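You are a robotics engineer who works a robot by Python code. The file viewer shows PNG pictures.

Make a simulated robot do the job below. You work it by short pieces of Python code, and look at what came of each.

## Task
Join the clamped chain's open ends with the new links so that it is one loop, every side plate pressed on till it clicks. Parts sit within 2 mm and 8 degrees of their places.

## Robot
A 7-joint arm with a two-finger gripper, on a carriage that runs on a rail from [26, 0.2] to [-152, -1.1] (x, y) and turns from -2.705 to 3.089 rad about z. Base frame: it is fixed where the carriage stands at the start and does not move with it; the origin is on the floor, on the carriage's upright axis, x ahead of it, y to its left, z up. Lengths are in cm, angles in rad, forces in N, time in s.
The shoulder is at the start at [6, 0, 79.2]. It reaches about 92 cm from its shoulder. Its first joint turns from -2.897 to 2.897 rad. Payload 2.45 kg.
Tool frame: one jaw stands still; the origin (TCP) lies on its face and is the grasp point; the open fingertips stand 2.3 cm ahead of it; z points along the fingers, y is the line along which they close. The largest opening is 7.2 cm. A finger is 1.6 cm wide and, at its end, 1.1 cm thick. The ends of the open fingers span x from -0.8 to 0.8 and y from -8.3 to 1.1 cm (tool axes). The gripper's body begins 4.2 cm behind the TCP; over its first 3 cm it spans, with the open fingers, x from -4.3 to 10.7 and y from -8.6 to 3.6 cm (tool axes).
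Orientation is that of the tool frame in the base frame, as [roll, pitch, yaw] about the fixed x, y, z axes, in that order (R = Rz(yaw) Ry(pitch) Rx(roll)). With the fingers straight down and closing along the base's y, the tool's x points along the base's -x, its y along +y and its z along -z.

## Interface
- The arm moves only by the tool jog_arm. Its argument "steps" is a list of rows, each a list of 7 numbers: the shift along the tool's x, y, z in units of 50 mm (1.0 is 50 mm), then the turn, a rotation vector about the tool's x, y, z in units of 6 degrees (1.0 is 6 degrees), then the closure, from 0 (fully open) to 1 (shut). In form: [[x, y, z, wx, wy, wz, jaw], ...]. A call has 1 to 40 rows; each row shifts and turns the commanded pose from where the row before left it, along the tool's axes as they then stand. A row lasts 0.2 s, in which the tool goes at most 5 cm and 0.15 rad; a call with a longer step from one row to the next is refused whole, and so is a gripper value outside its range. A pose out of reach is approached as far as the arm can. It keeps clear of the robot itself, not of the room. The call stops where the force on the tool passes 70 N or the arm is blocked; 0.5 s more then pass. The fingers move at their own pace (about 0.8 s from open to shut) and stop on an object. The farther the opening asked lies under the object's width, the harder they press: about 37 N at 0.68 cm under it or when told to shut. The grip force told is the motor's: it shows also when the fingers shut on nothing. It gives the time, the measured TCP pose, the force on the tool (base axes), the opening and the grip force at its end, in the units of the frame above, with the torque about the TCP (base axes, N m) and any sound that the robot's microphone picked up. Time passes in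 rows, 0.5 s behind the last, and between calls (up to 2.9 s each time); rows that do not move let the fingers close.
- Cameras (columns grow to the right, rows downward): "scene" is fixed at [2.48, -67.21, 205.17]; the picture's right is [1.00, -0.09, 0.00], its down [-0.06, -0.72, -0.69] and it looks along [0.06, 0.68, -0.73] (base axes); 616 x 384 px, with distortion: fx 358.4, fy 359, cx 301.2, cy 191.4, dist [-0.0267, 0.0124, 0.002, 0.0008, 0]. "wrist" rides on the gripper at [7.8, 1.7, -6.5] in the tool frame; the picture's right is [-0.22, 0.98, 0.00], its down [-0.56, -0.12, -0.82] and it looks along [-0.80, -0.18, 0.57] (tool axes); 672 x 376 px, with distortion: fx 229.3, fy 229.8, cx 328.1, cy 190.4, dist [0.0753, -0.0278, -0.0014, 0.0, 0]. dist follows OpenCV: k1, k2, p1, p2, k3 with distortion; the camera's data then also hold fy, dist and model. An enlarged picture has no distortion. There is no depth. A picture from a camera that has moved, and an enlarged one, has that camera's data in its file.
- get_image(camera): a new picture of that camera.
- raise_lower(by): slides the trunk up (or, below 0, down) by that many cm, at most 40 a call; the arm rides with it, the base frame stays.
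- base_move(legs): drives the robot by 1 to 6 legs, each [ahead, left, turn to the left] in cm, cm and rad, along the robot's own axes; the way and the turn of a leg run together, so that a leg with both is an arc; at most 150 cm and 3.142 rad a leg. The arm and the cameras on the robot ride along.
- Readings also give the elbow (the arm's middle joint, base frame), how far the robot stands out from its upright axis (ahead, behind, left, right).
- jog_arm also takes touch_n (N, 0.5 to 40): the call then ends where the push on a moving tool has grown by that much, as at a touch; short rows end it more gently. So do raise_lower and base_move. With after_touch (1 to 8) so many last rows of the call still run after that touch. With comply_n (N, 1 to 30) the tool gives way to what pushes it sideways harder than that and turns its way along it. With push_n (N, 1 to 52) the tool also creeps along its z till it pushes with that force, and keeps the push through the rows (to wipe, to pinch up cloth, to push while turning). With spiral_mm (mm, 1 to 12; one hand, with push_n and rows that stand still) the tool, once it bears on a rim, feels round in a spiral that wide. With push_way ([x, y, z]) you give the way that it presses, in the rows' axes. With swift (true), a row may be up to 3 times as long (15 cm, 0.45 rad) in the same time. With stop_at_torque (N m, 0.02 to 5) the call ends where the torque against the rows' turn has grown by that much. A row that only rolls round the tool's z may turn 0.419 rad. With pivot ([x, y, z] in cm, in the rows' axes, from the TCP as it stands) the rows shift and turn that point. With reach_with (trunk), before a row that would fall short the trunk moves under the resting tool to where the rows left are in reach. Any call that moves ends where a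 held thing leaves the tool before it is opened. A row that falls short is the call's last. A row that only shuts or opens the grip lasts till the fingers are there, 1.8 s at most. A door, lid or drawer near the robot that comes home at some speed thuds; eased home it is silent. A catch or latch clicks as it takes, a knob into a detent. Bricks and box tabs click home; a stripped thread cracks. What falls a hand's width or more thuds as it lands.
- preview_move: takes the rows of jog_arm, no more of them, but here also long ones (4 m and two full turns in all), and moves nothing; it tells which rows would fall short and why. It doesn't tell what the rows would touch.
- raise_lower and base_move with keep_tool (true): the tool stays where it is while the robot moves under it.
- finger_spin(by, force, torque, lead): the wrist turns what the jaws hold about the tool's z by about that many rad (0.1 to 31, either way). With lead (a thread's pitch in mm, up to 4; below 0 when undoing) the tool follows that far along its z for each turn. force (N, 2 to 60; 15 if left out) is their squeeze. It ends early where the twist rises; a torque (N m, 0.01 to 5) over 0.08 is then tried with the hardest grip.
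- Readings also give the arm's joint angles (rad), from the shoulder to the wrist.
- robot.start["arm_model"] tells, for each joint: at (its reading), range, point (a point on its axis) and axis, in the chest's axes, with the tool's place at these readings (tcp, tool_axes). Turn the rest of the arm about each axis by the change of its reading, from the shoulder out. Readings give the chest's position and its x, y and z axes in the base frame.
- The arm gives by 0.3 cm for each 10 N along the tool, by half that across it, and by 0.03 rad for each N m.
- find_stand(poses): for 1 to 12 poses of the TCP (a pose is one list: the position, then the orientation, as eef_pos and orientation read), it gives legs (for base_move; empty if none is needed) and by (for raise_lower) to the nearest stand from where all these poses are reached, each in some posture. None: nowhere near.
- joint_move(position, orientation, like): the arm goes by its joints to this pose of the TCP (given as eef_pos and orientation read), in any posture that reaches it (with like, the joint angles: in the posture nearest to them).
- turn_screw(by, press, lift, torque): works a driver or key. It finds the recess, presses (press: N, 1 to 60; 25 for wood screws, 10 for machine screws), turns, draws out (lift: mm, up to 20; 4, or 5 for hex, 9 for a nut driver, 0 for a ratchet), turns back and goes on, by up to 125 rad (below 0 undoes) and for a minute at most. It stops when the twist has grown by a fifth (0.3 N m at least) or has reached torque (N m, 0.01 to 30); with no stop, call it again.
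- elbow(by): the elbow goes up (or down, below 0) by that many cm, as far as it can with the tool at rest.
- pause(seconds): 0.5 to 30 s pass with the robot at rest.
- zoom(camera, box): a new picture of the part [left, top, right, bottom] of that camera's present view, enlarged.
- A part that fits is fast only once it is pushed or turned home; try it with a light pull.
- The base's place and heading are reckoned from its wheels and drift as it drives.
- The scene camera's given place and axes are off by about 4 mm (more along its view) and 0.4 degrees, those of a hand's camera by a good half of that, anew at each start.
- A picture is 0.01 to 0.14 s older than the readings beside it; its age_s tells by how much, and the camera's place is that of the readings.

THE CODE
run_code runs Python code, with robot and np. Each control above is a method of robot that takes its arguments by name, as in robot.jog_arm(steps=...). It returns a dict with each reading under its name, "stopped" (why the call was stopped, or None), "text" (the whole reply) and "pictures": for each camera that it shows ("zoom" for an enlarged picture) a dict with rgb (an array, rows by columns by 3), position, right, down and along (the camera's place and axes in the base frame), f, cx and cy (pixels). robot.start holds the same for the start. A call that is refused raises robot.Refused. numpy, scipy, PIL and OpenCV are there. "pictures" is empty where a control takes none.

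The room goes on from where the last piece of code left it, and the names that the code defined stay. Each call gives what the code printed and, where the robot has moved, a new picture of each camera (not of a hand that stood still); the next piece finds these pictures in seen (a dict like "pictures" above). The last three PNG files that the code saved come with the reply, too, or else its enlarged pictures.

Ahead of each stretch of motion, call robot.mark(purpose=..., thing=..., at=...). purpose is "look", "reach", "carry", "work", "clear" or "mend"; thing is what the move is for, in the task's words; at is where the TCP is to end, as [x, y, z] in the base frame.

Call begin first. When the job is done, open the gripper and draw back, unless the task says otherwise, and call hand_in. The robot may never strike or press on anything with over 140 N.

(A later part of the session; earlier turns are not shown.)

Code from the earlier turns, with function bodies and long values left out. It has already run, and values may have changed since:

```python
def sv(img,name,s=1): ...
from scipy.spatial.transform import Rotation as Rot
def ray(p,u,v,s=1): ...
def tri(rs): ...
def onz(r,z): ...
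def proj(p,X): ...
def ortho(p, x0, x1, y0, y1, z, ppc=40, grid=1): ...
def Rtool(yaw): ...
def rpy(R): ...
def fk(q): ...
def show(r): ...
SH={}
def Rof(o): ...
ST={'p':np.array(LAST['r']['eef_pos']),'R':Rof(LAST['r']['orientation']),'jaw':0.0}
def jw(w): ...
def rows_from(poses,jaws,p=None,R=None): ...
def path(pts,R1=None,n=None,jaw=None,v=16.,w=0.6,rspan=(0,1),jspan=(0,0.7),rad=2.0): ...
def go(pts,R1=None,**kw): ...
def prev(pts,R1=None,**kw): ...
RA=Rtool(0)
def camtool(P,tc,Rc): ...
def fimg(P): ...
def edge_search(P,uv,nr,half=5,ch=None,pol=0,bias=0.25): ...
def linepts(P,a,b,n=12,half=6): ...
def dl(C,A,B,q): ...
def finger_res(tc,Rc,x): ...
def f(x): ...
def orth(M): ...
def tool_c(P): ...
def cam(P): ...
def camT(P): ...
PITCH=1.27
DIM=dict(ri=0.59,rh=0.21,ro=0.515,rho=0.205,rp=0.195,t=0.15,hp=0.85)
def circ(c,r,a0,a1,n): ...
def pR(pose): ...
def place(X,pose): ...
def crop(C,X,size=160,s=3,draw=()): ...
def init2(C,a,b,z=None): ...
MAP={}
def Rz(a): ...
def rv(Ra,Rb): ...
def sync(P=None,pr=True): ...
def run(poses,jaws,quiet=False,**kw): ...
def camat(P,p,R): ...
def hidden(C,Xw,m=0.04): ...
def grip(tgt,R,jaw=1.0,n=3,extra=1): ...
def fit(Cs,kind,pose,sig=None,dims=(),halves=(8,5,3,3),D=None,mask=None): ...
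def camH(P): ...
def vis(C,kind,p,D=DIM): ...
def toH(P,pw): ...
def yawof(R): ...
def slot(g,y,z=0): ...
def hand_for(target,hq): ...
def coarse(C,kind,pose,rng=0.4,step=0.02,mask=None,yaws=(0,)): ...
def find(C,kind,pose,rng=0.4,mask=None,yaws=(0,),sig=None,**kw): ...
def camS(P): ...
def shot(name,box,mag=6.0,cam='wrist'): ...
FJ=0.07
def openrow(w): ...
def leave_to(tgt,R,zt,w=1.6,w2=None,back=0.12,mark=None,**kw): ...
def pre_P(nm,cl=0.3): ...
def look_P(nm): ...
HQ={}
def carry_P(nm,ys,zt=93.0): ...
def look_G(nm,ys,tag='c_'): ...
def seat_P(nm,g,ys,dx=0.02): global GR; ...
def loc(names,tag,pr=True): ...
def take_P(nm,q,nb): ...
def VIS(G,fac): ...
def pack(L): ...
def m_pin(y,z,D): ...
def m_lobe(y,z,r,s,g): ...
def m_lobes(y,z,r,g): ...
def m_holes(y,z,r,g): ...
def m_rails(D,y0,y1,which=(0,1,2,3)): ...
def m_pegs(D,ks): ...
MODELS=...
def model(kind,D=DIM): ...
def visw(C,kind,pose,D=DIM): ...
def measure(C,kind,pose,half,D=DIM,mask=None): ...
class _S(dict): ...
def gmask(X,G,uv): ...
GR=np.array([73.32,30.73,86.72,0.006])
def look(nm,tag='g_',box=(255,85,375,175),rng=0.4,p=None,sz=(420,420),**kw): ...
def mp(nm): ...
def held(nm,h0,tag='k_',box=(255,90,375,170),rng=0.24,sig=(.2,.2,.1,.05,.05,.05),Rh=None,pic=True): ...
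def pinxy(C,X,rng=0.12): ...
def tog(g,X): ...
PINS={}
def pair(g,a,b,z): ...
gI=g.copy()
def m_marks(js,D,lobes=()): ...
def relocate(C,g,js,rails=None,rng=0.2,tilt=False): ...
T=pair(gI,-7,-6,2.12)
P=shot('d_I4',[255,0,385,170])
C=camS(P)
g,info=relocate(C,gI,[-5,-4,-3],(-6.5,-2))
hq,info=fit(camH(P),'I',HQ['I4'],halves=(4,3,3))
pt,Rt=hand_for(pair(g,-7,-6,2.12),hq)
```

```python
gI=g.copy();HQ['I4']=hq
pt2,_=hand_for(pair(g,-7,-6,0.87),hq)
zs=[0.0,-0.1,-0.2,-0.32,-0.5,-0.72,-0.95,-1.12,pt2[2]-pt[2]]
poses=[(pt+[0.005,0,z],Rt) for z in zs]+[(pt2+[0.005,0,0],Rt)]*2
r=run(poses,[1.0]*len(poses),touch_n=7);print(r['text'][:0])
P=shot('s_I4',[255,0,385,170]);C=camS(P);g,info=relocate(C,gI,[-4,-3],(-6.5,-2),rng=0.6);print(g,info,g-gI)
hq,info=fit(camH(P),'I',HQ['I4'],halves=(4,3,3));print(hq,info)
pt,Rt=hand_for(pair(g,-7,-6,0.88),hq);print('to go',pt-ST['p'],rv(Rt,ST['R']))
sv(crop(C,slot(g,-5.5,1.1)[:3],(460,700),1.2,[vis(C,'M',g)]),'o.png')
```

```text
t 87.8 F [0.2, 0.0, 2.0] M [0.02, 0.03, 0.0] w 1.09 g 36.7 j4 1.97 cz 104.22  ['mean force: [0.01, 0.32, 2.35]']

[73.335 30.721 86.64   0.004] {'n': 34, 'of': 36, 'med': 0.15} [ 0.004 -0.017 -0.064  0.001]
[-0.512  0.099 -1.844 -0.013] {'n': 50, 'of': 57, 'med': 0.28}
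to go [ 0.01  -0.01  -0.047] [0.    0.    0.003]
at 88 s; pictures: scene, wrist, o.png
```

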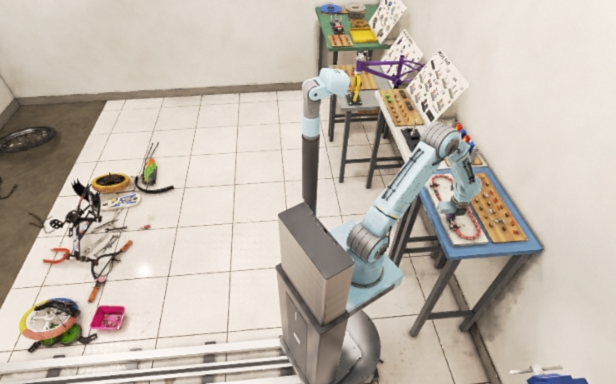

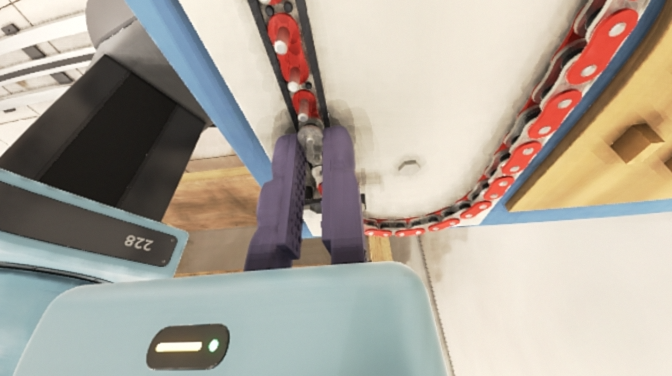

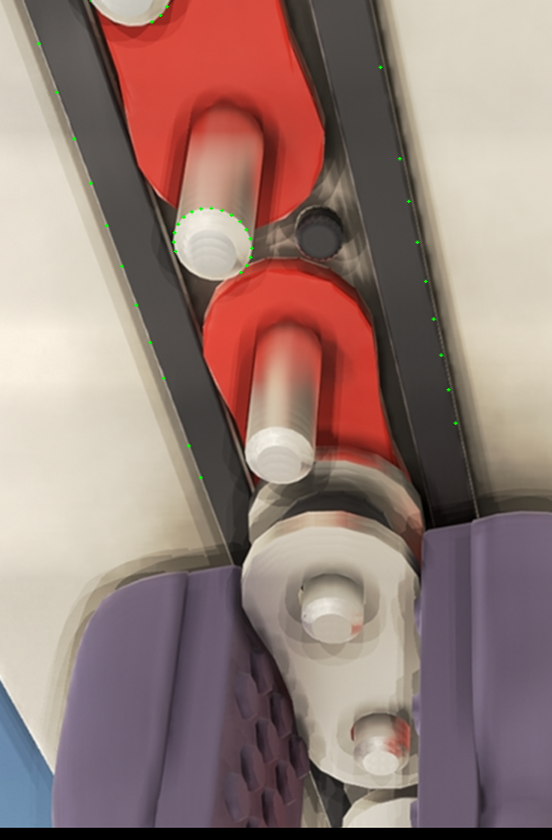

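```python
def Rx(a): return Rot.from_euler('x',a).as_matrix()
def Ry(a): return Rot.from_euler('y',a).as_matrix()
def hand_for(target,hq,Rh=None):
    Rh=RA if Rh is None else Rh
    a=target[3]-hq[3];return np.array(target[:3])-Rz(a)@np.array(hq[:3]),Rz(a)@Rh
GR=np.array([73.33,30.73,86.69,0.004])
RH1=Rx(np.radians(11))@RA
t,R=hand_for(mp('I1'),np.array([FJ-0.5765-0.3,0.37,-1.87-1.5,0]),RH1)
print(prev([ST['p']+[0,0,3.2],t+[0,0,1],t,t-[0,0,1.6]],R))
leave_to(t,R,92.3,w=2.1,back=0.15,rspan=(0.2,0.95),mark=('inner link 1','inner link 2'));q=look('I1',box=(255,45,385,150),sz=(620,520))
```

```text
every row is in reach
t 92.4 F [0.5, 0.2, 0.7] M [-0.02, -0.02, 0.01] w 2.07 g 0.1 j4 0.518 cz 104.18  
I1 [91.966 46.627 86.537 -0.218] {'n': 78, 'of': 80, 'med': 0.26} d [ 0.04   0.061  0.064 -0.007]
at 92 s; pictures: scene, wrist, o.png
```

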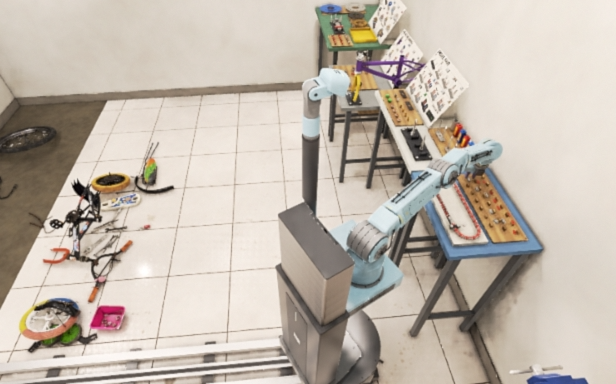

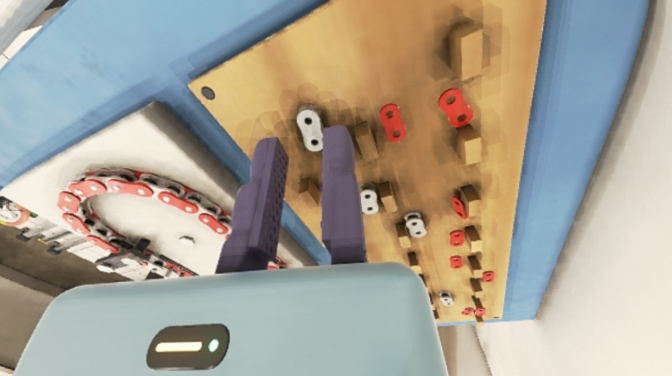

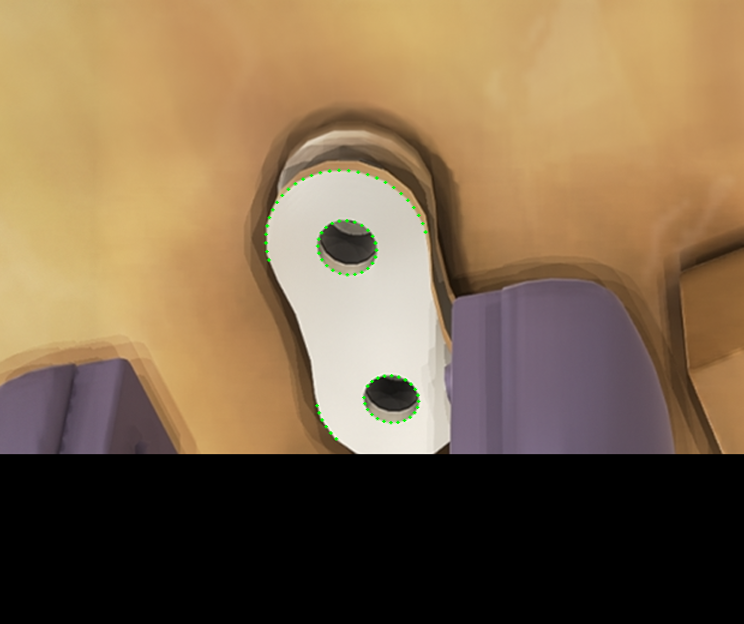

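```python
P=shot('t1',[345,10,560,260]);sv(P['rgb'],'chk.png',0.8);C=camS(P)
for nm in ['S1','S2','I2','I3','S4','S3']:
    qq,info=find(C,nm[0],mp(nm),rng=0.3);print(nm,qq,qq-mp(nm),info)
t,R=hand_for(q,np.array([FJ-0.5765-0.06,0.37,-1.87,0]),RH1);t=t+[0,0,0.03]
poses,jaws=path([t+R[:,1]*0.12+[0,0,0.25],t],R,n=5,rad=0.2);poses+=[poses[-1]]*2;jaws+=[ST['jaw'],1.0]
run(poses,jaws)
HQ['I1'],info=held('I1',[FJ-0.5765,0.37,-1.87,0,0,0],Rh=RH1)
```

```text
S1 [95.97  44.975 85.869  0.059] [ 0.039 -0.006 -0.029 -0.008] {'n': 78, 'of': 79, 'med': 0.34}
S2 [98.959 44.539 85.861  0.351] [ 0.058 -0.043 -0.053 -0.008] {'n': 71, 'of': 74, 'med': 0.3}
I2 [93.088 40.178 86.469 -0.173] [-0.028  0.009 -0.016 -0.004] {'n': 98, 'of': 101, 'med': 0.17}
I3 [95.531 36.101 86.466  0.057] [-0.037 -0.008 -0.035 -0.007] {'n': 102, 'of': 102, 'med': 0.11}
S4 [98.276 32.564 85.82  -0.061] [-0.045 -0.03  -0.069 -0.008] {'n': 81, 'of': 81, 'med': 0.16}
S3 [98.526 37.233 86.319  0.05   0.037 -1.112] [-0.044  0.114  0.05  -0.037  0.025 -0.003] {'n': 77, 'of': 80, 'med': 0.21}
t 94.5 F [-0.2, 0.1, 0.1] M [0.01, 0.02, 0.0] w 1.05 g 36.7 j4 0.559 cz 104.18  ['mean force: [-0.01, 0.11, -0.21]']
held [-0.511  0.371 -1.828 -0.001  0.006  0.005] {'n': 66, 'of': 66, 'med': 0.32}
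at 95 s; pictures: scene, wrist, chk.png, o.png
```

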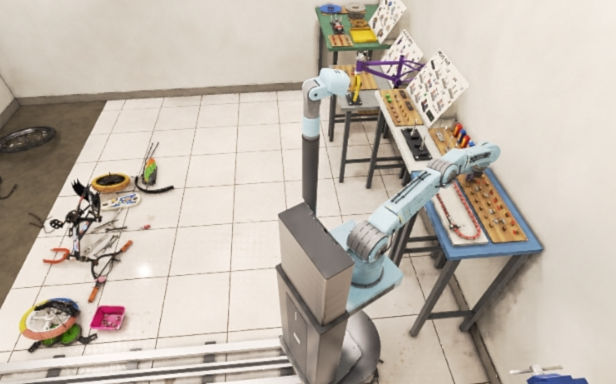

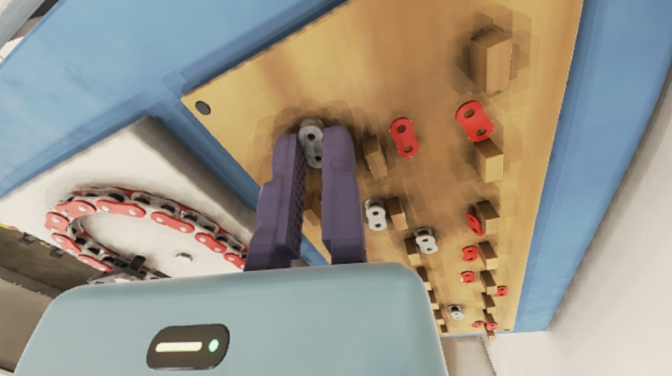

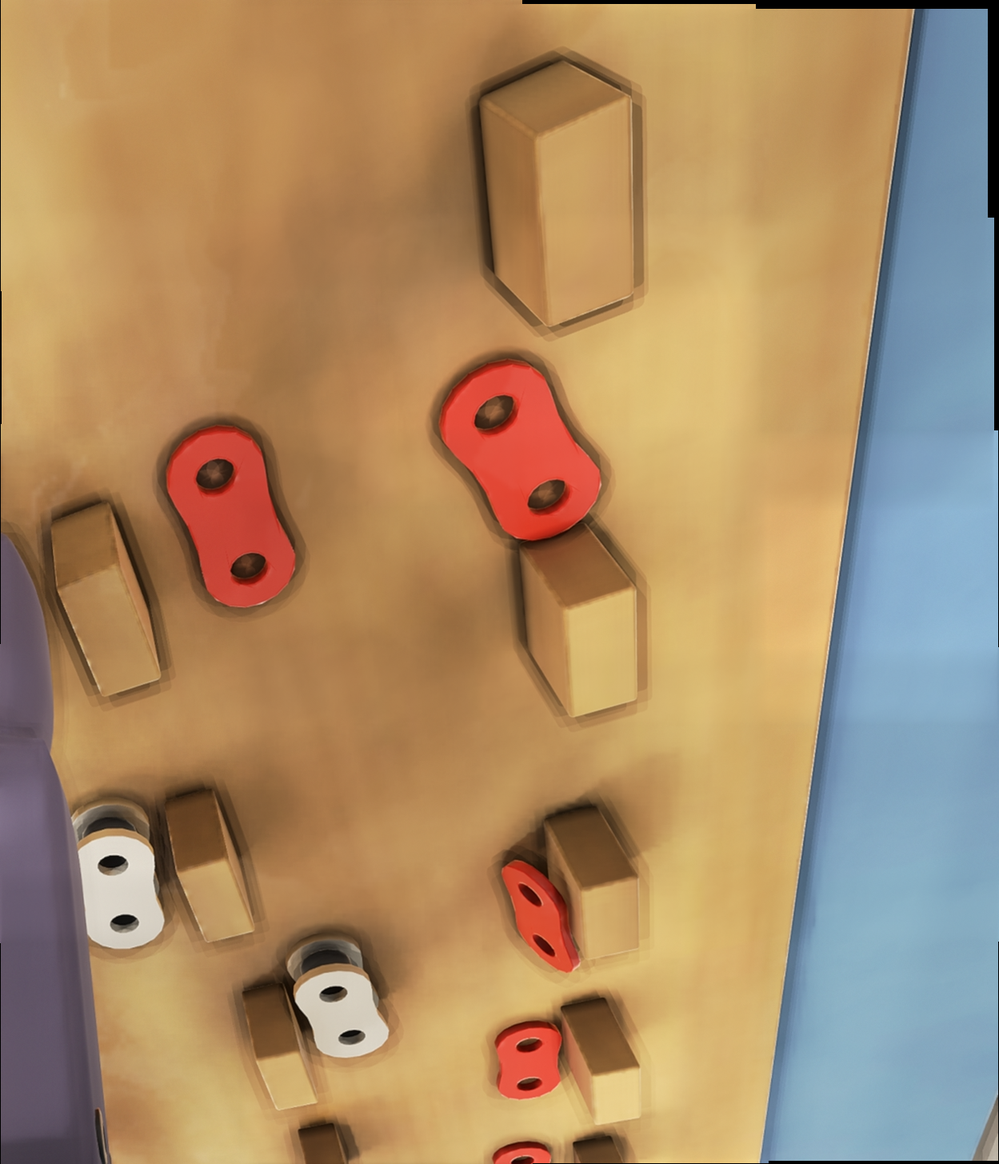

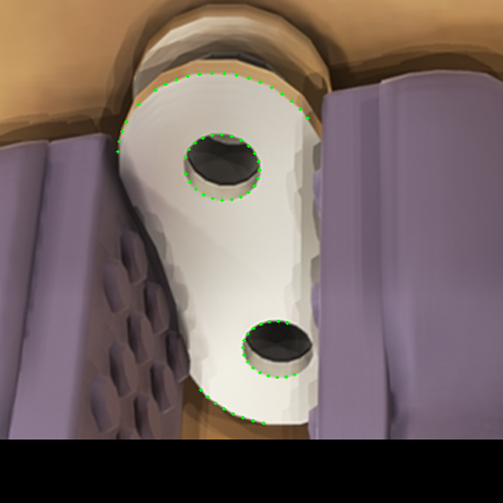

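```python
DIM['hi']=0.78
Cs=camS(SH['s_I4'])
for j in (-5,-4,-3):
    X,info=pinxy(Cs,place(PINS[j][None],g)[0]);print(j,tog(g,X)-PINS[j],info)
    if j==-5: PINS[j]=tog(g,X)
HQ['I1']=HQ['I1'][:4]
T=pair(GR,-5,-4,1.21+0.45+0.78);pt,Rt=hand_for(T,HQ['I1'],RH1)
robot.mark(purpose='carry',thing='inner link 2',at=(pt-[0,0,1.5]).tolist())
go([np.r_[ST['p'][:2],92.6],pt+[0,0,2.2],pt],Rt,rad=1.3,rspan=(0.15,0.8))
P=shot('c_I1',[250,0,385,170]);C=camS(P);sv(P['rgb'],'chk.png')
g,info=relocate(C,GR,[-3],(-4,2),rng=0.3);print(g,info,g-GR)
for ys in [-3.81,-1.27]:
    p=slot(g,ys,1.12);qq,info=find(C,'P',p,rng=0.12,sig=[1,1,.2,.1]);print(ys,qq-p,info)
hq,info=fit(camat(P,np.zeros(3),RH1),'I',HQ['I1'],halves=(4,3,3));print(hq,info)
```

```text
-5 [ 0.001  0.008 -0.   ] {'n': 17, 'of': 17, 'med': 0.21}
-4 [-0.001  0.     0.   ] {'n': 16, 'of': 16, 'med': 0.08}
-3 [-0.001 -0.    -0.   ] {'n': 17, 'of': 18, 'med': 0.11}
t 98.6 F [-0.5, -0.5, 0.1] M [0.01, -0.04, 0.02] w 1.05 g 36.8 j4 1.984 cz 104.12  
[73.345 30.767 86.776  0.002] {'n': 17, 'of': 17, 'med': 0.15} [ 0.015  0.037  0.086 -0.002]
-3.81 [-0.044  0.017 -0.032  0.007] {'n': 47, 'of': 56, 'med': 0.29}
-1.27 [-0.038  0.033  0.013 -0.   ] {'n': 79, 'of': 85, 'med': 0.15}
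[-0.507  0.364 -1.849 -0.001] {'n': 55, 'of': 57, 'med': 0.31}
at 99 s; pictures: scene, wrist, chk.png
```

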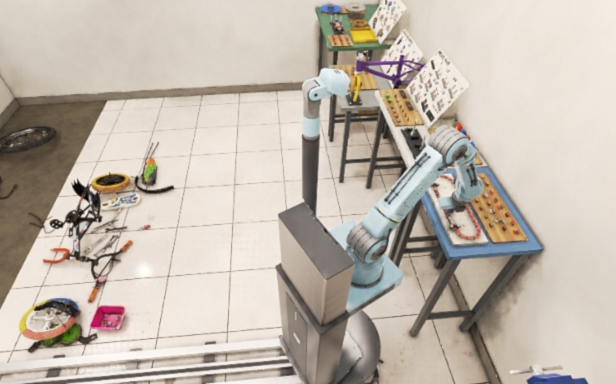

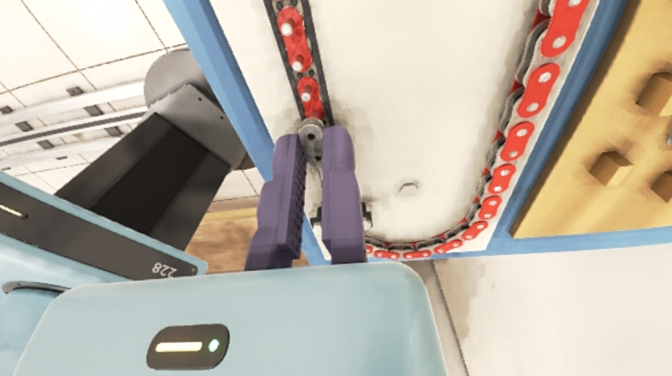

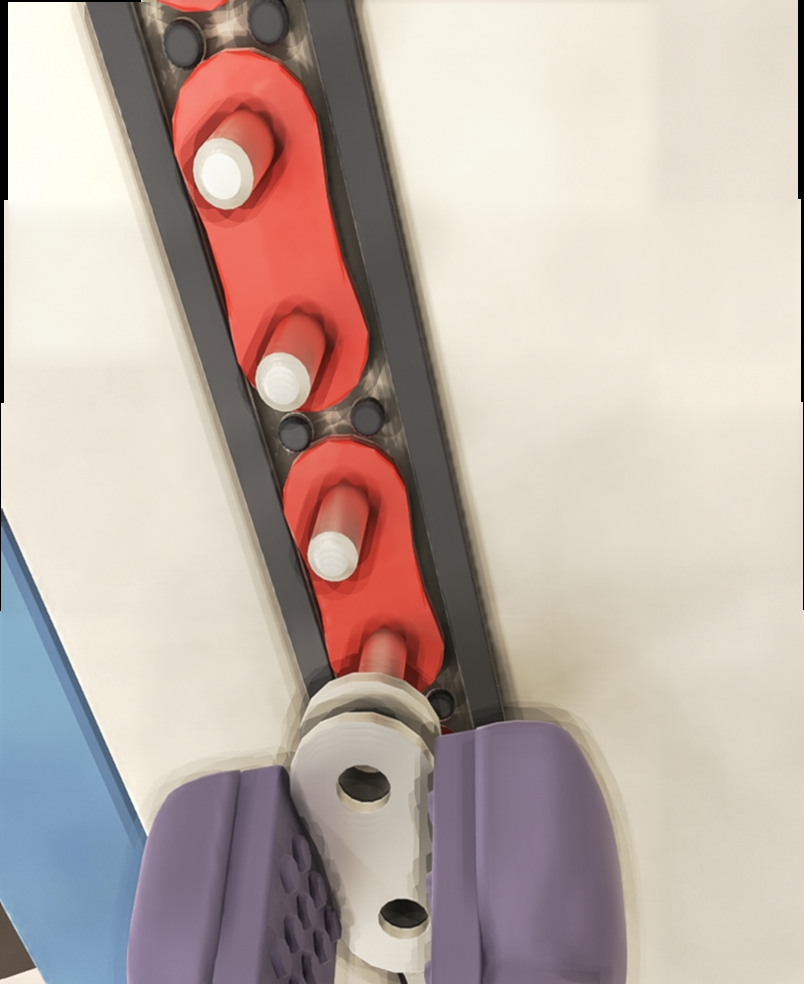

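```python
for j in (-2,-1):
    X,info=pinxy(C,slot(g,(j+.5)*PITCH,1.12)[:3]);PINS[j]=tog(g,X);print(j,PINS[j]-[0,(j+.5)*PITCH,1.12],info)
HQ['I1']=hq;gI=g.copy()
def slide_down(g,a,b,hq,Rh,zs,touch=7,hold=2):
    poses=[hand_for(pair(g,a,b,z),hq,Rh) for z in zs];poses+=[poses[-1]]*hold
    print('first step',poses[0][0]-ST['p'])
    return run(poses,[ST['jaw']]*len(poses),touch_n=touch)
r=slide_down(gI,-5,-4,hq,RH1,[2.27,2.13,2.02,1.92,1.8,1.62,1.38,1.14,0.97,0.89])
P=shot('s_I1',[250,0,385,170]);C=camS(P);g,info=relocate(C,gI,[-2,-1],(-4,1),rng=0.3);print(g,info,g-gI)
hq,info=fit(camat(P,np.zeros(3),RH1),'I',HQ['I1'],halves=(4,3,3));print(hq,info)
pt,Rt=hand_for(pair(g,-5,-4,0.92),hq,RH1);print('to go',pt-ST['p'],rv(Rt,ST['R']))
sv(crop(C,slot(g,-3.8,1.1)[:3],(460,660),1.0,[vis(C,'M',g)]),'o.png')
```

```text
-2 [-0.04  0.03  0.  ] {'n': 24, 'of': 24, 'med': 0.1}
-1 [-0.039  0.031 -0.   ] {'n': 23, 'of': 23, 'med': 0.09}
first step [ 0.002  0.043 -0.064]
t 101.1 F [-0.5, 0.0, 0.9] M [-0.03, -0.01, -0.03] w 1.05 g 36.8 j4 1.986 cz 104.12  ['mean force: [0.8, -0.21, 1.48]']
[73.325 30.714 86.759  0.002] {'n': 37, 'of': 39, 'med': 0.12} [-0.02  -0.053 -0.017 -0.   ]
[-0.517  0.356 -1.864 -0.   ] {'n': 45, 'of': 54, 'med': 0.36}
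to go [-0.013 -0.045  0.029] [-0.    -0.    -0.001]
at 101 s; pictures: scene, wrist, o.png
```

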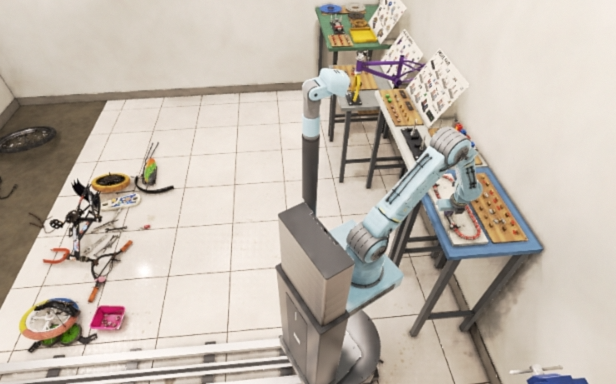

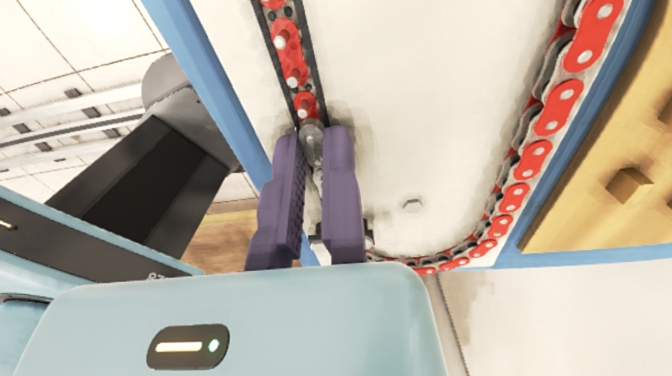

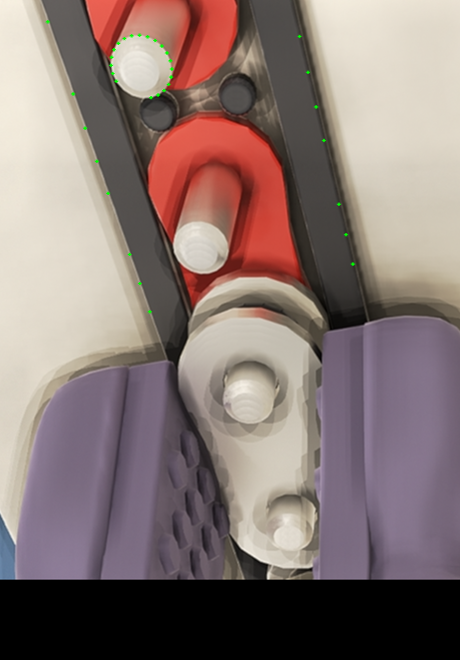

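```python
for j in (-3,):
    X,info=pinxy(C,place(PINS[j][None],g)[0]);print(j,tog(g,X)-PINS[j],info);PINS[j]=tog(g,X)
GR=np.array([73.33,30.73,86.72,0.003])
RL=Rtool(np.pi/2)
def RLt(deg): return Ry(-np.radians(deg))@RL
LI=0.635+0.5765
t,R=hand_for(mp('I5'),np.array([0.25,FJ-LI-0.3,-2.3-0.9,0]),RL)
leave_to(t,R,92.4,w=2.1,w2=3.2,back=0.15,rspan=(0.15,1),jspan=(0.25,1),mark=('inner link 2','inner link 3'));q=look('I5',box=(225,70,365,170),sz=(760,480))
```

```text
-3 [0.016 0.017 0.   ] {'n': 17, 'of': 17, 'med': 0.1}
t 106.1 F [0.5, -0.9, 0.3] M [0.02, 0.01, -0.01] w 3.18 g 0.0 j4 1.066 cz 104.12  
I5 [93.417 26.317 86.543 -0.007] {'n': 95, 'of': 95, 'med': 0.22} d [-0.048 -0.037  0.047 -0.007]
at 106 s; pictures: scene, wrist, o.png
```

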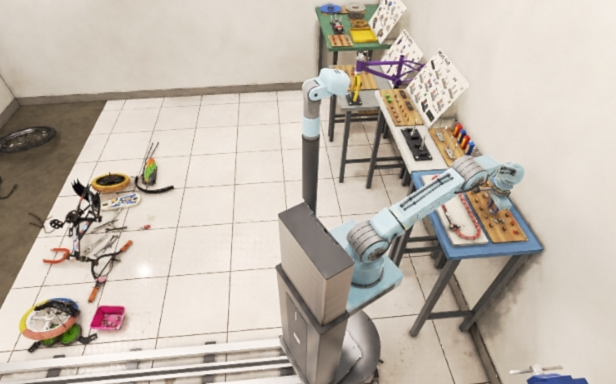

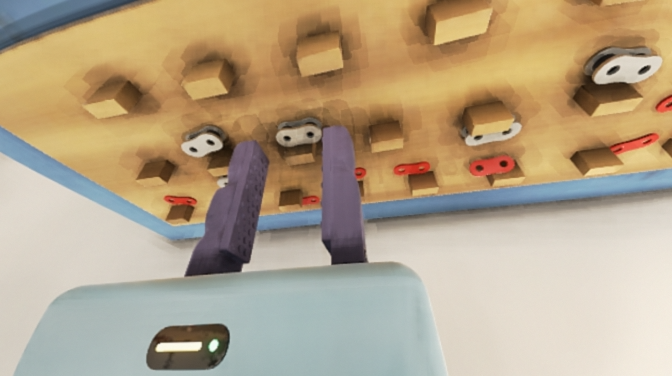

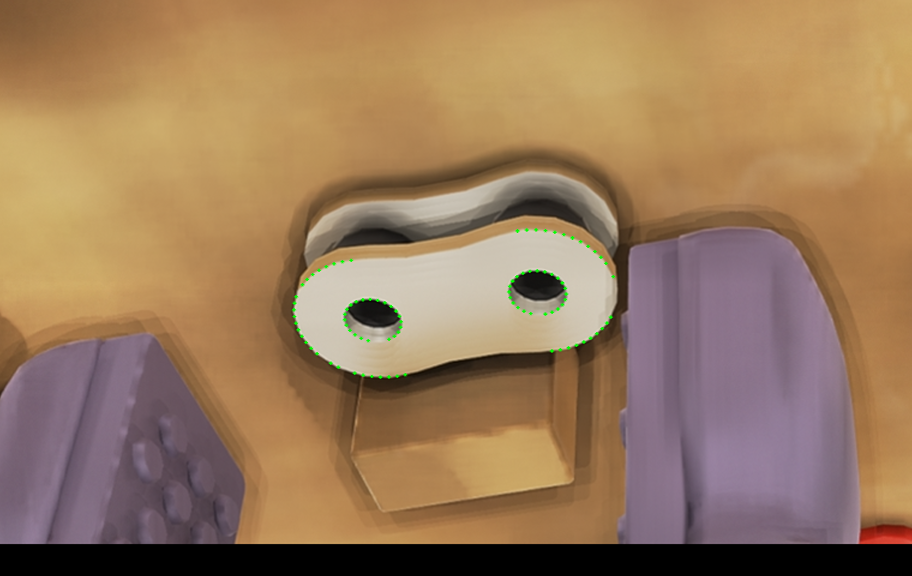

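```python
def descend_grip(t,R,jaw,side=0.12,n=5):
    poses,jaws=path([t+R[:,1]*side+[0,0,0.25],t],R,n=n,rad=0.2);poses+=[poses[-1]]*2;jaws+=[ST['jaw'],jaw]
    return run(poses,jaws)
t,R=hand_for(q,np.array([0.2,FJ-LI-0.06,-2.3+0.22,0]),RL)
descend_grip(t,R,jw(2.0))
HQ['I5'],info=held('I5',[0.2,FJ-LI,-2.08,0,0,0],Rh=RL,box=(240,95,352,175))
```

```text
t 108.1 F [-0.6, 0.1, 0.8] M [-0.01, -0.01, 0.01] w 2.31 g 18.0 j4 1.077 cz 104.12  ['mean force: [0.39, 0.01, 0.26]']
held [ 0.173 -1.133 -2.088  0.009  0.021 -0.003] {'n': 75, 'of': 78, 'med': 0.2}
at 108 s; pictures: scene, wrist, o.png
```

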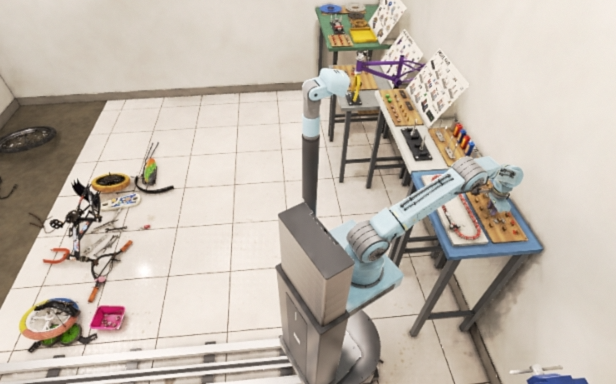

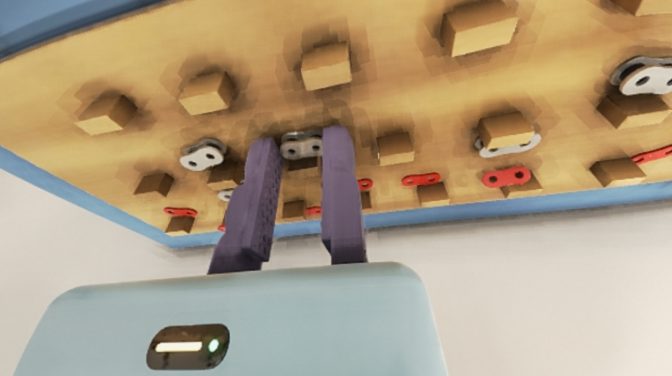

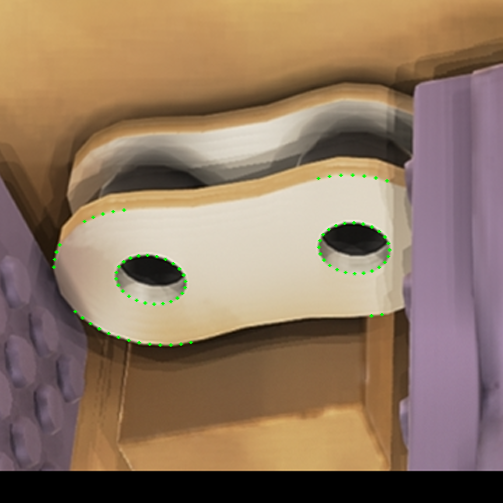

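```python
MODELS['J']=lambda D:MODELS['I'](D)+m_lobes(0,-D['hi'],D['ri'],13)
for s_,p in [('g_I5',q)]:
    print(fit(camS(SH[s_]),'J',p,dims=('hi',),halves=(8,5,3,3)))
print(fit(cam(SH['h1']),'J',MAP['I2'],dims=('hi',),halves=(8,5,3,3)))
T=pair(GR,-3,-2,1.21+1.2+0.78);pt,Rt=hand_for(T,HQ['I5'],RL)
robot.mark(purpose='carry',thing='inner link 3',at=(pt-[0,0,1.7]).tolist())
go([ST['p']+[-0.25,0,3.4],pt+[0,0,1.0],pt],Rt,rad=1.2)
P=shot('c_I5',[130,70,500,175]);C=camS(P);sv(P['rgb'],'chk.png',0.7)
g,info=relocate(C,GR,[-3,-2,-1],(-4,4),rng=0.3);print(g,info,g-GR)
```

```text
(array([93.418, 26.317, 86.542, -0.007]), {'n': 121, 'of': 121, 'med': 0.24, 'hi': 0.6362})
(array([93.006, 40.371, 86.598, -0.169]), {'n': 126, 'of': 130, 'med': 0.16, 'hi': 0.6362})
t 111.0 F [-0.4, 0.2, -0.8] M [-0.02, 0.01, -0.01] w 2.31 g 17.9 j4 1.876 cz 104.12  
[73.316 30.772 86.698  0.003] {'n': 55, 'of': 56, 'med': 0.31} [-0.014  0.042 -0.022  0.   ]
at 111 s; pictures: scene, wrist, chk.png
```

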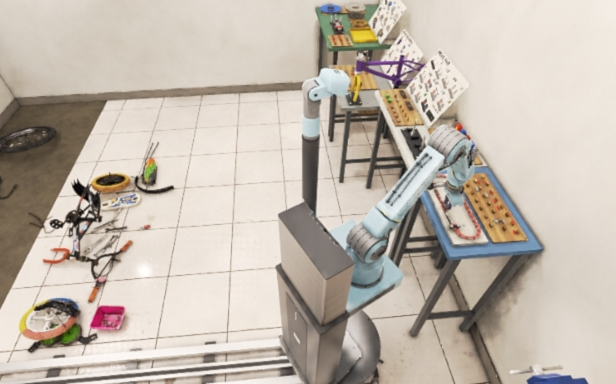

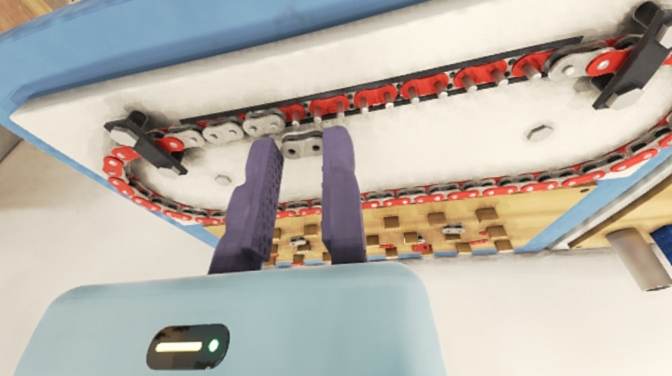

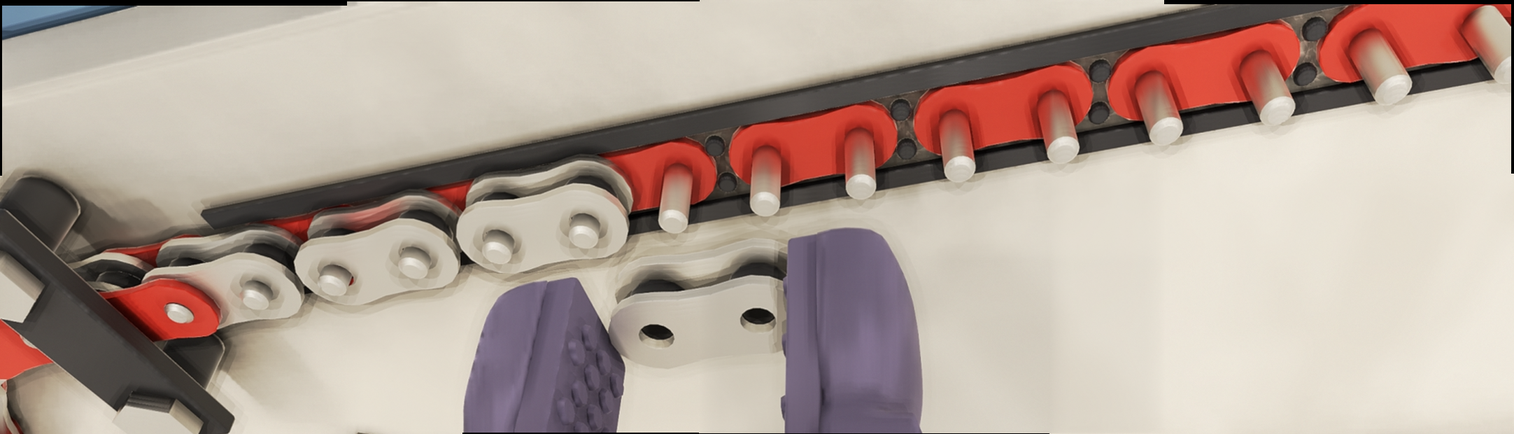

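```python
DIM['hi']=0.636;HI=0.756
for j in range(-8,8): PINS.setdefault(j,np.array([0,(j+.5)*PITCH,1.12]))
MODELS['M']=lambda D:m_pegs(D,range(-1,3))+m_rails(D,-9,6,(0,))+m_marks([-8,-7,-6,-5,-4,-3,-2,-1],D)
g6,info=fit(C,'M',np.r_[g,0,0],sig=[1,1,1,.05,.02,.004],halves=(5,3,3),mask=gmask);print(g6,info)
for j in range(-8,5):
    X,info=pinxy(C,place(PINS[j][None],g6)[0]);print(j,tog(g6,X)-[0,(j+.5)*PITCH,1.12],'was',PINS[j]-[0,(j+.5)*PITCH,1.12],info)
for ys in [-1.27,1.27,3.81]:
    p=np.r_[place(np.array([[0,ys,1.12]]),g6)[0],g6[3]];qq,info=find(C,'P',p,rng=0.12,sig=[1,1,.2,.1]);print(ys,qq-p,info)
Ch=camat(P,np.zeros(3),RL)
hq,info=fit(Ch,'J',HQ['I5'],sig=(.2,.2,.1,.05,.05,.05),halves=(5,3,3));print(hq,info)
print(fit(camat(SH['k_I5'],np.zeros(3),RL),'J',HQ['I5'],sig=(.2,.2,.1,.05,.05,.05),halves=(5,3,3)))
sv(crop(Ch,hq[:3]-[0,0,0.3],(340,260),3,[vis(Ch,'J',hq)]),'o.png')
```

```text
[73.332 30.772 86.668  0.006  0.001  0.002] {'n': 198, 'of': 244, 'med': 0.4}
-8 [ 0.001 -0.005  0.   ] was [0. 0. 0.] {'n': 13, 'of': 17, 'med': 0.28}
-7 [ 0.002 -0.008  0.   ] was [ 0.001 -0.004  0.   ] {'n': 14, 'of': 18, 'med': 0.29}
-6 [-0.039  0.026 -0.   ] was [-0.041 -0.011  0.   ] {'n': 15, 'of': 17, 'med': 0.11}
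-5 [-0.039  0.03  -0.   ] was [-0.04  -0.003 -0.   ] {'n': 18, 'of': 21, 'med': 0.17}
-4 [-0.039  0.035 -0.   ] was [-0.035  0.025 -0.   ] {'n': 19, 'of': 19, 'med': 0.1}
-3 [-0.028  0.034  0.   ] was [-0.023  0.044  0.   ] {'n': 16, 'of': 17, 'med': 0.21}
-2 [-0.037  0.027  0.   ] was [-0.04  0.03  0.  ] {'n': 19, 'of': 19, 'med': 0.17}
-1 [-0.032  0.027  0.   ] was [-0.039  0.031 -0.   ] {'n': 17, 'of': 18, 'med': 0.12}
0 [-0.028  0.021 -0.   ] was [0. 0. 0.] {'n': 19, 'of': 19, 'med': 0.13}
1 [-0.031  0.023 -0.   ] was [0. 0. 0.] {'n': 18, 'of': 18, 'med': 0.14}
2 [-0.031 -0.024 -0.   ] was [0. 0. 0.] {'n': 18, 'of': 19, 'med': 0.23}
3 [-0.03  -0.022 -0.   ] was [0. 0. 0.] {'n': 19, 'of': 19, 'med': 0.19}
4 [-0.03 -0.02 -0.  ] was [0. 0. 0.] {'n': 16, 'of': 18, 'med': 0.25}
-1.27 [-0.038  0.03   0.008 -0.005] {'n': 70, 'of': 73, 'med': 0.24}
1.27 [-0.047  0.021  0.024  0.002] {'n': 73, 'of': 75, 'med': 0.25}
3.81 [-0.047 -0.029  0.023 -0.001] {'n': 65, 'of': 67, 'med': 0.24}
[ 0.214 -1.143 -2.133 -0.005  0.006 -0.028] {'n': 65, 'of': 72, 'med': 0.27}
(array([ 0.16 , -1.128, -2.075,  0.014,  0.024, -0.002]), {'n': 87, 'of': 93, 'med': 0.26})
at 111 s; pictures: o.png
```

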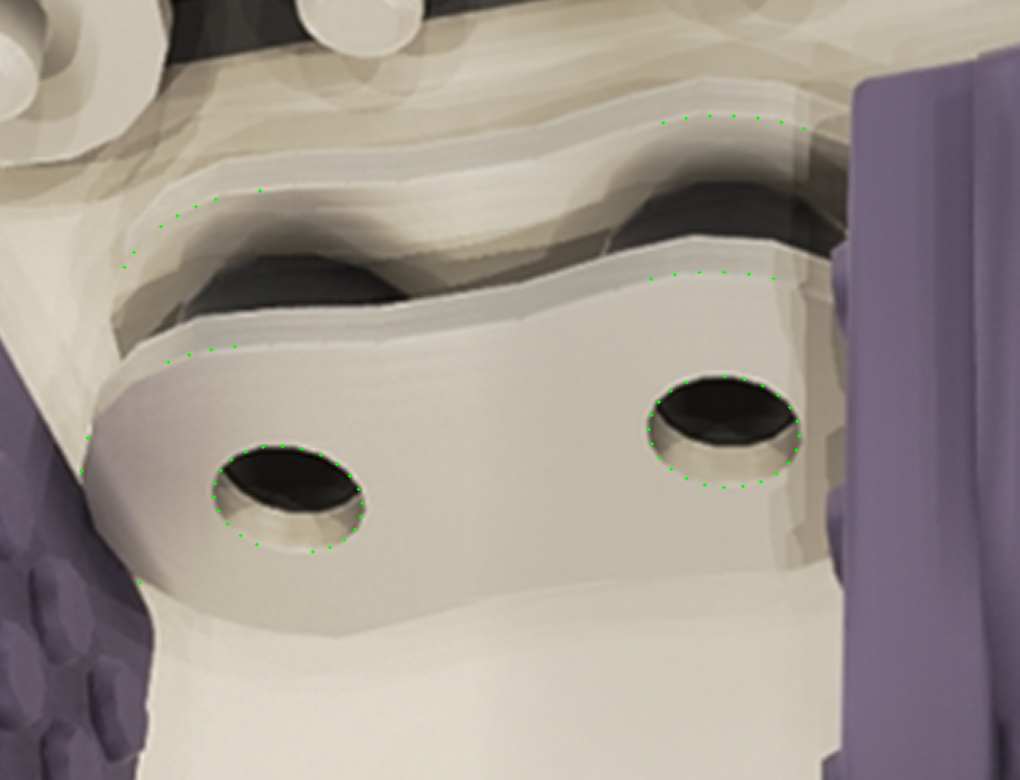

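```python
P2=shot('c_I5b',[240,95,352,175])
for nm,PP in [('pick',SH['k_I5']),('hover',P2),('hover-wide',P)]:
    Ch=camat(PP,np.zeros(3),RL)
    h,info=fit(Ch,'J',[0.18,-1.135,-2.09,0,0,0],sig=(.2,.2,.1,.05,.0005,.05),halves=(5,3,3));print(nm,h,info)
    h,info=fit(Ch,'J',[0.18,-1.135,-2.09,0],halves=(5,3,3));print(nm,h,info)
    MODELS['h']=lambda D:[(circ([0,0,0],D['rh'],0,360,32),12)]
    for s in(1,-1):
        c,info=fit(Ch,'h',np.r_[place(np.array([[0,s*.635,0]]),h)[0][:2],-2.09,0],sig=[1,1,1e-5,1e-5],halves=(3,3));print('    ',c[:2],info)
```

```text
pick [ 0.214 -1.148 -2.134 -0.011  0.    -0.001] {'n': 81, 'of': 90, 'med': 0.35}
pick [ 0.217 -1.15  -2.137 -0.011] {'n': 81, 'of': 89, 'med': 0.32}
     [ 0.182 -0.503] {'n': 30, 'of': 30, 'med': 0.17}
     [ 0.167 -1.763] {'n': 28, 'of': 29, 'med': 0.23}
hover [ 0.219 -1.145 -2.136 -0.011  0.    -0.027] {'n': 65, 'of': 71, 'med': 0.36}
hover [ 0.245 -1.156 -2.168 -0.01 ] {'n': 58, 'of': 66, 'med': 0.33}
     [ 0.181 -0.497] {'n': 23, 'of': 23, 'med': 0.23}
     [ 0.167 -1.756] {'n': 21, 'of': 22, 'med': 0.18}
hover-wide [ 0.224 -1.147 -2.143 -0.01   0.    -0.028] {'n': 64, 'of': 70, 'med': 0.28}
hover-wide [ 0.254 -1.159 -2.178 -0.008] {'n': 64, 'of': 72, 'med': 0.4}
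     [ 0.18  -0.497] {'n': 17, 'of': 17, 'med': 0.14}
     [ 0.21  -1.764] {'n': 3, 'of': 5, 'med': 0.65}
at 111 s; pictures: 410_zoom.png, 411_zoom.png
```

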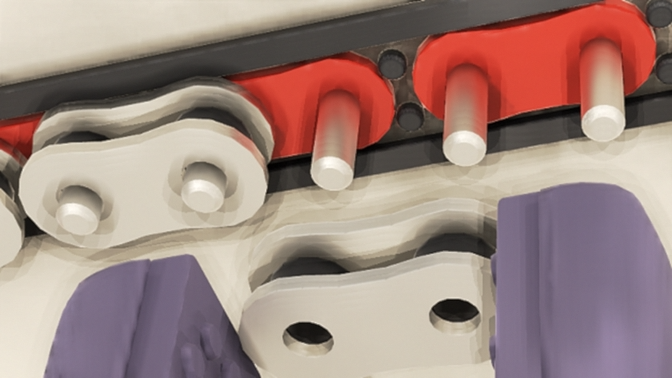

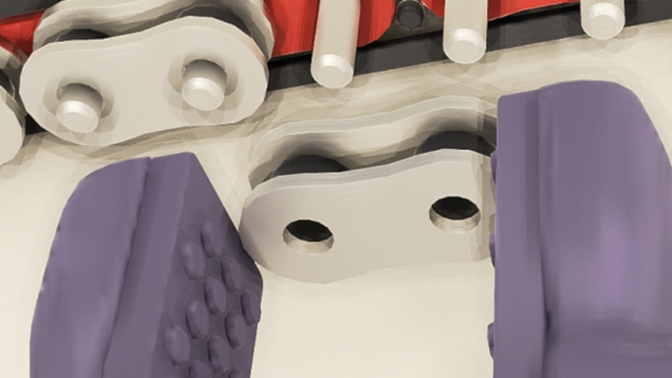

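```python
for j in range(-8,5):
    X,info=pinxy(C,place(PINS[j][None],g6)[0]);PINS[j]=tog(g6,X)
HQ['I5']=np.array([0.198,-1.138,-2.10,-0.003]);gI=g6[:4].copy()
pt,Rt=hand_for(pair(gI,-3,-2,1.21+0.15+HI),HQ['I5'],RL);print(pt-ST['p'])
go([pt+[0,0,0.5],pt],Rt,n=5,rad=0.3,rspan=(0,0.6))
def relocL(tag,g,js,box=(185,85,460,170),rng=0.2):
    P=shot(tag,list(box));C=camS(P)
    MODELS['M']=lambda D:m_marks(js,D)+m_rails(D,-9,9,(0,))+m_pegs(D,PEGS)
    q,info=find(C,'M',g,rng=rng,mask=gmask,sig=[1,1,1,.02]);print('groove',q,info,q-g);return q,C,P
PEGS=[-1,0,1,2]
g,C,P=relocL('d_I5',gI,[-7,-6,-5,0,1,2,3])
pt,Rt=hand_for(pair(g,-3,-2,1.21+0.15+HI),HQ['I5'],RL);print('to go',pt-ST['p'],rv(Rt,ST['R']))
sv(crop(C,slot(g,-2.0,1.3)[:3],(1300,400),1.0,[vis(C,'M',g)]),'o.png')
```

```text
[-0.026  0.038 -1.114]
t 112.4 F [-0.2, -0.1, 0.5] M [0.02, -0.02, 0.01] w 2.31 g 17.2 j4 1.878 cz 104.12  
groove [73.291 30.726 86.774  0.005] {'n': 192, 'of': 220, 'med': 0.38} [-0.041 -0.046  0.106 -0.001]
to go [-0.043 -0.046  0.106] [ 0.    -0.    -0.001]
at 112 s; pictures: scene, wrist, o.png
```

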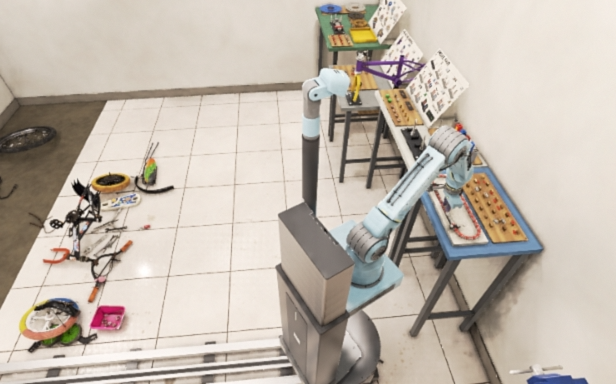

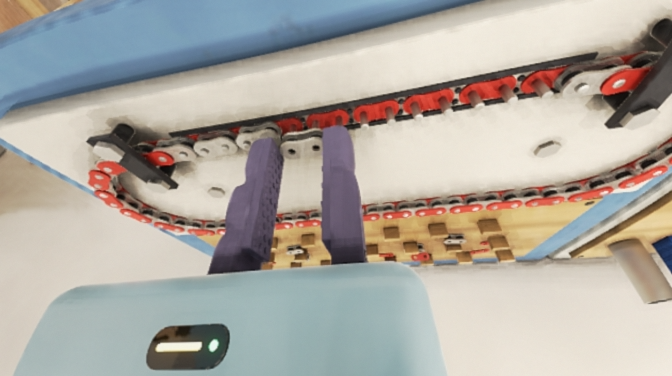

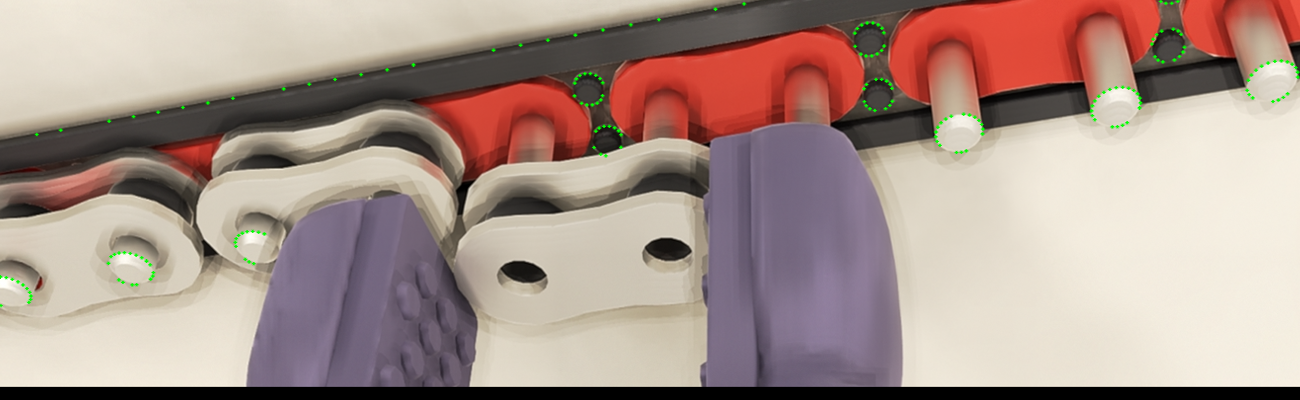

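```python
gI=g.copy()
r=slide_down(gI,-3,-2,HQ['I5'],RL,[2.04,2.02,1.94,1.84,1.72,1.6,1.5],touch=4)
g,C,P=relocL('s_I5',gI,[-7,-6,0,1,2,3],rng=0.4)
pt,Rt=hand_for(pair(g,-3,-2,1.5),HQ['I5'],RL);print('to go',pt-ST['p'],rv(Rt,ST['R']))
Ch=camat(P,np.zeros(3),RL);print(fit(Ch,'J',np.r_[HQ['I5'],0,0],sig=(.2,.2,.01,.05,.05,.05),halves=(5,3,3)))
sv(crop(C,slot(g,-2.5,1.0)[:3],(700,330),1.6,[]),'o.png')
```

```text
first step [-0.043 -0.046  0.03 ]
t 114.4 F [0.0, -0.2, -0.2] M [0.01, 0.01, 0.0] w 2.31 g 17.9 j4 1.883 cz 104.12  ['mean force: [0.03, 0.23, 0.13]']
groove [73.29  30.75  86.799  0.004] {'n': 150, 'of': 188, 'med': 0.44} [-0.001  0.025  0.025 -0.001]
to go [-0.003  0.025  0.025] [ 0.     0.    -0.001]
(array([ 0.181, -1.131, -2.102,  0.007,  0.018, -0.006]), {'n': 79, 'of': 89, 'med': 0.3})
at 114 s; pictures: scene, wrist, o.png
```

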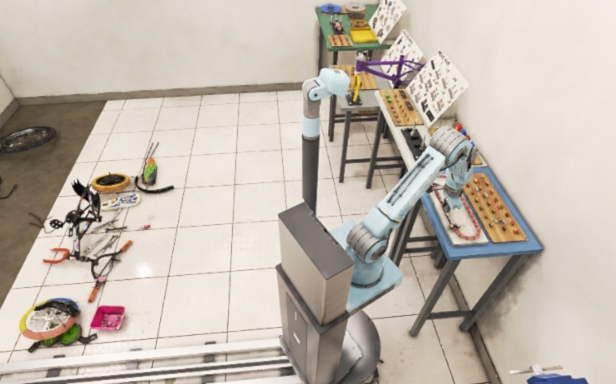

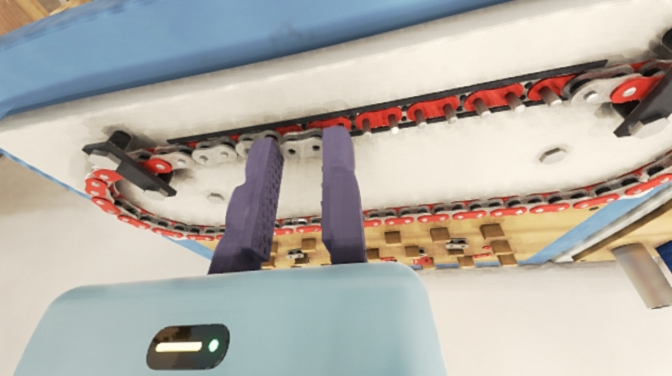

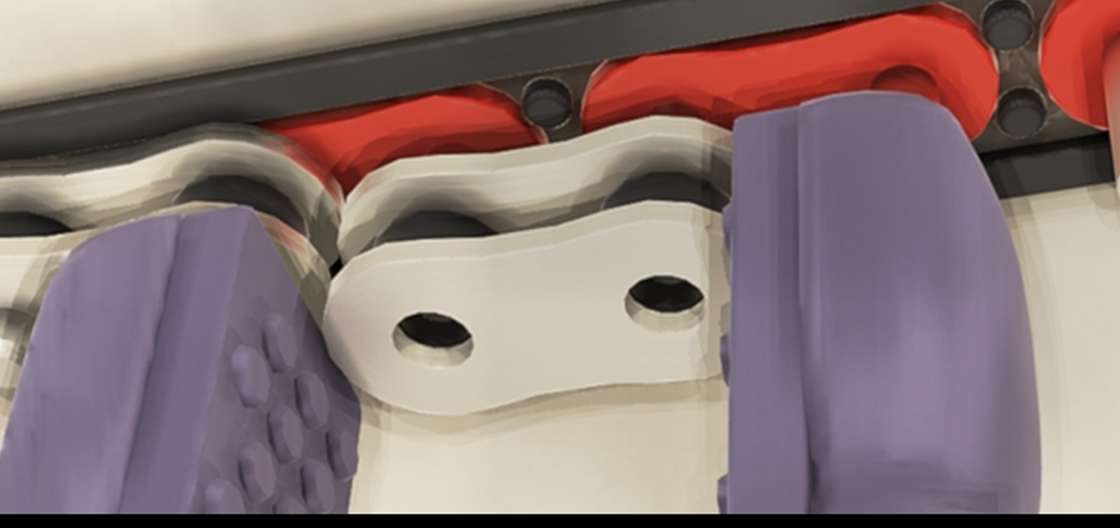

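```python
def release(w,back=0.12,up=0.15):
    s=ST['p'].copy();R=ST['R'];p1=s+R[:,1]*back+[0,0,up]
    return run([(s,R),(p1,R)],[jw(w)]*2)
robot.mark(purpose='clear',thing='inner link 3',at=(ST['p']+[0,0.12,0.15]).tolist())
release(3.2)
def check_I(tag,g,a,b,js):
    g,C,P=relocL(tag,g,js,rng=0.3)
    T=pair(g,a,b,0.9);qq,info=find(C,'I',T,rng=0.1,sig=[.02,.02,1,.05]);print('link top above board',qq[2]-g[2],info)
    sv(crop(C,slot(g,(a+1)*PITCH,1.0)[:3],(700,330),1.2,[vis(C,'I',qq)]),'o.png');return g,C,qq[2]-g[2],info
g,C,zt,info=check_I('r_I5',g,-3,-2,[-7,-6,0,1,2,3])
```

```text
t 115.5 F [0.1, -0.3, 0.6] M [0.0, 0.02, 0.04] w 3.22 g 0.1 j4 1.88 cz 104.12  
groove [73.278 30.758 86.828  0.004] {'n': 155, 'of': 179, 'med': 0.39} [-0.011  0.007  0.028  0.   ]
link top above board 0.9134670867693586 {'n': 68, 'of': 71, 'med': 0.3}
at 116 s; pictures: scene, wrist, o.png
```

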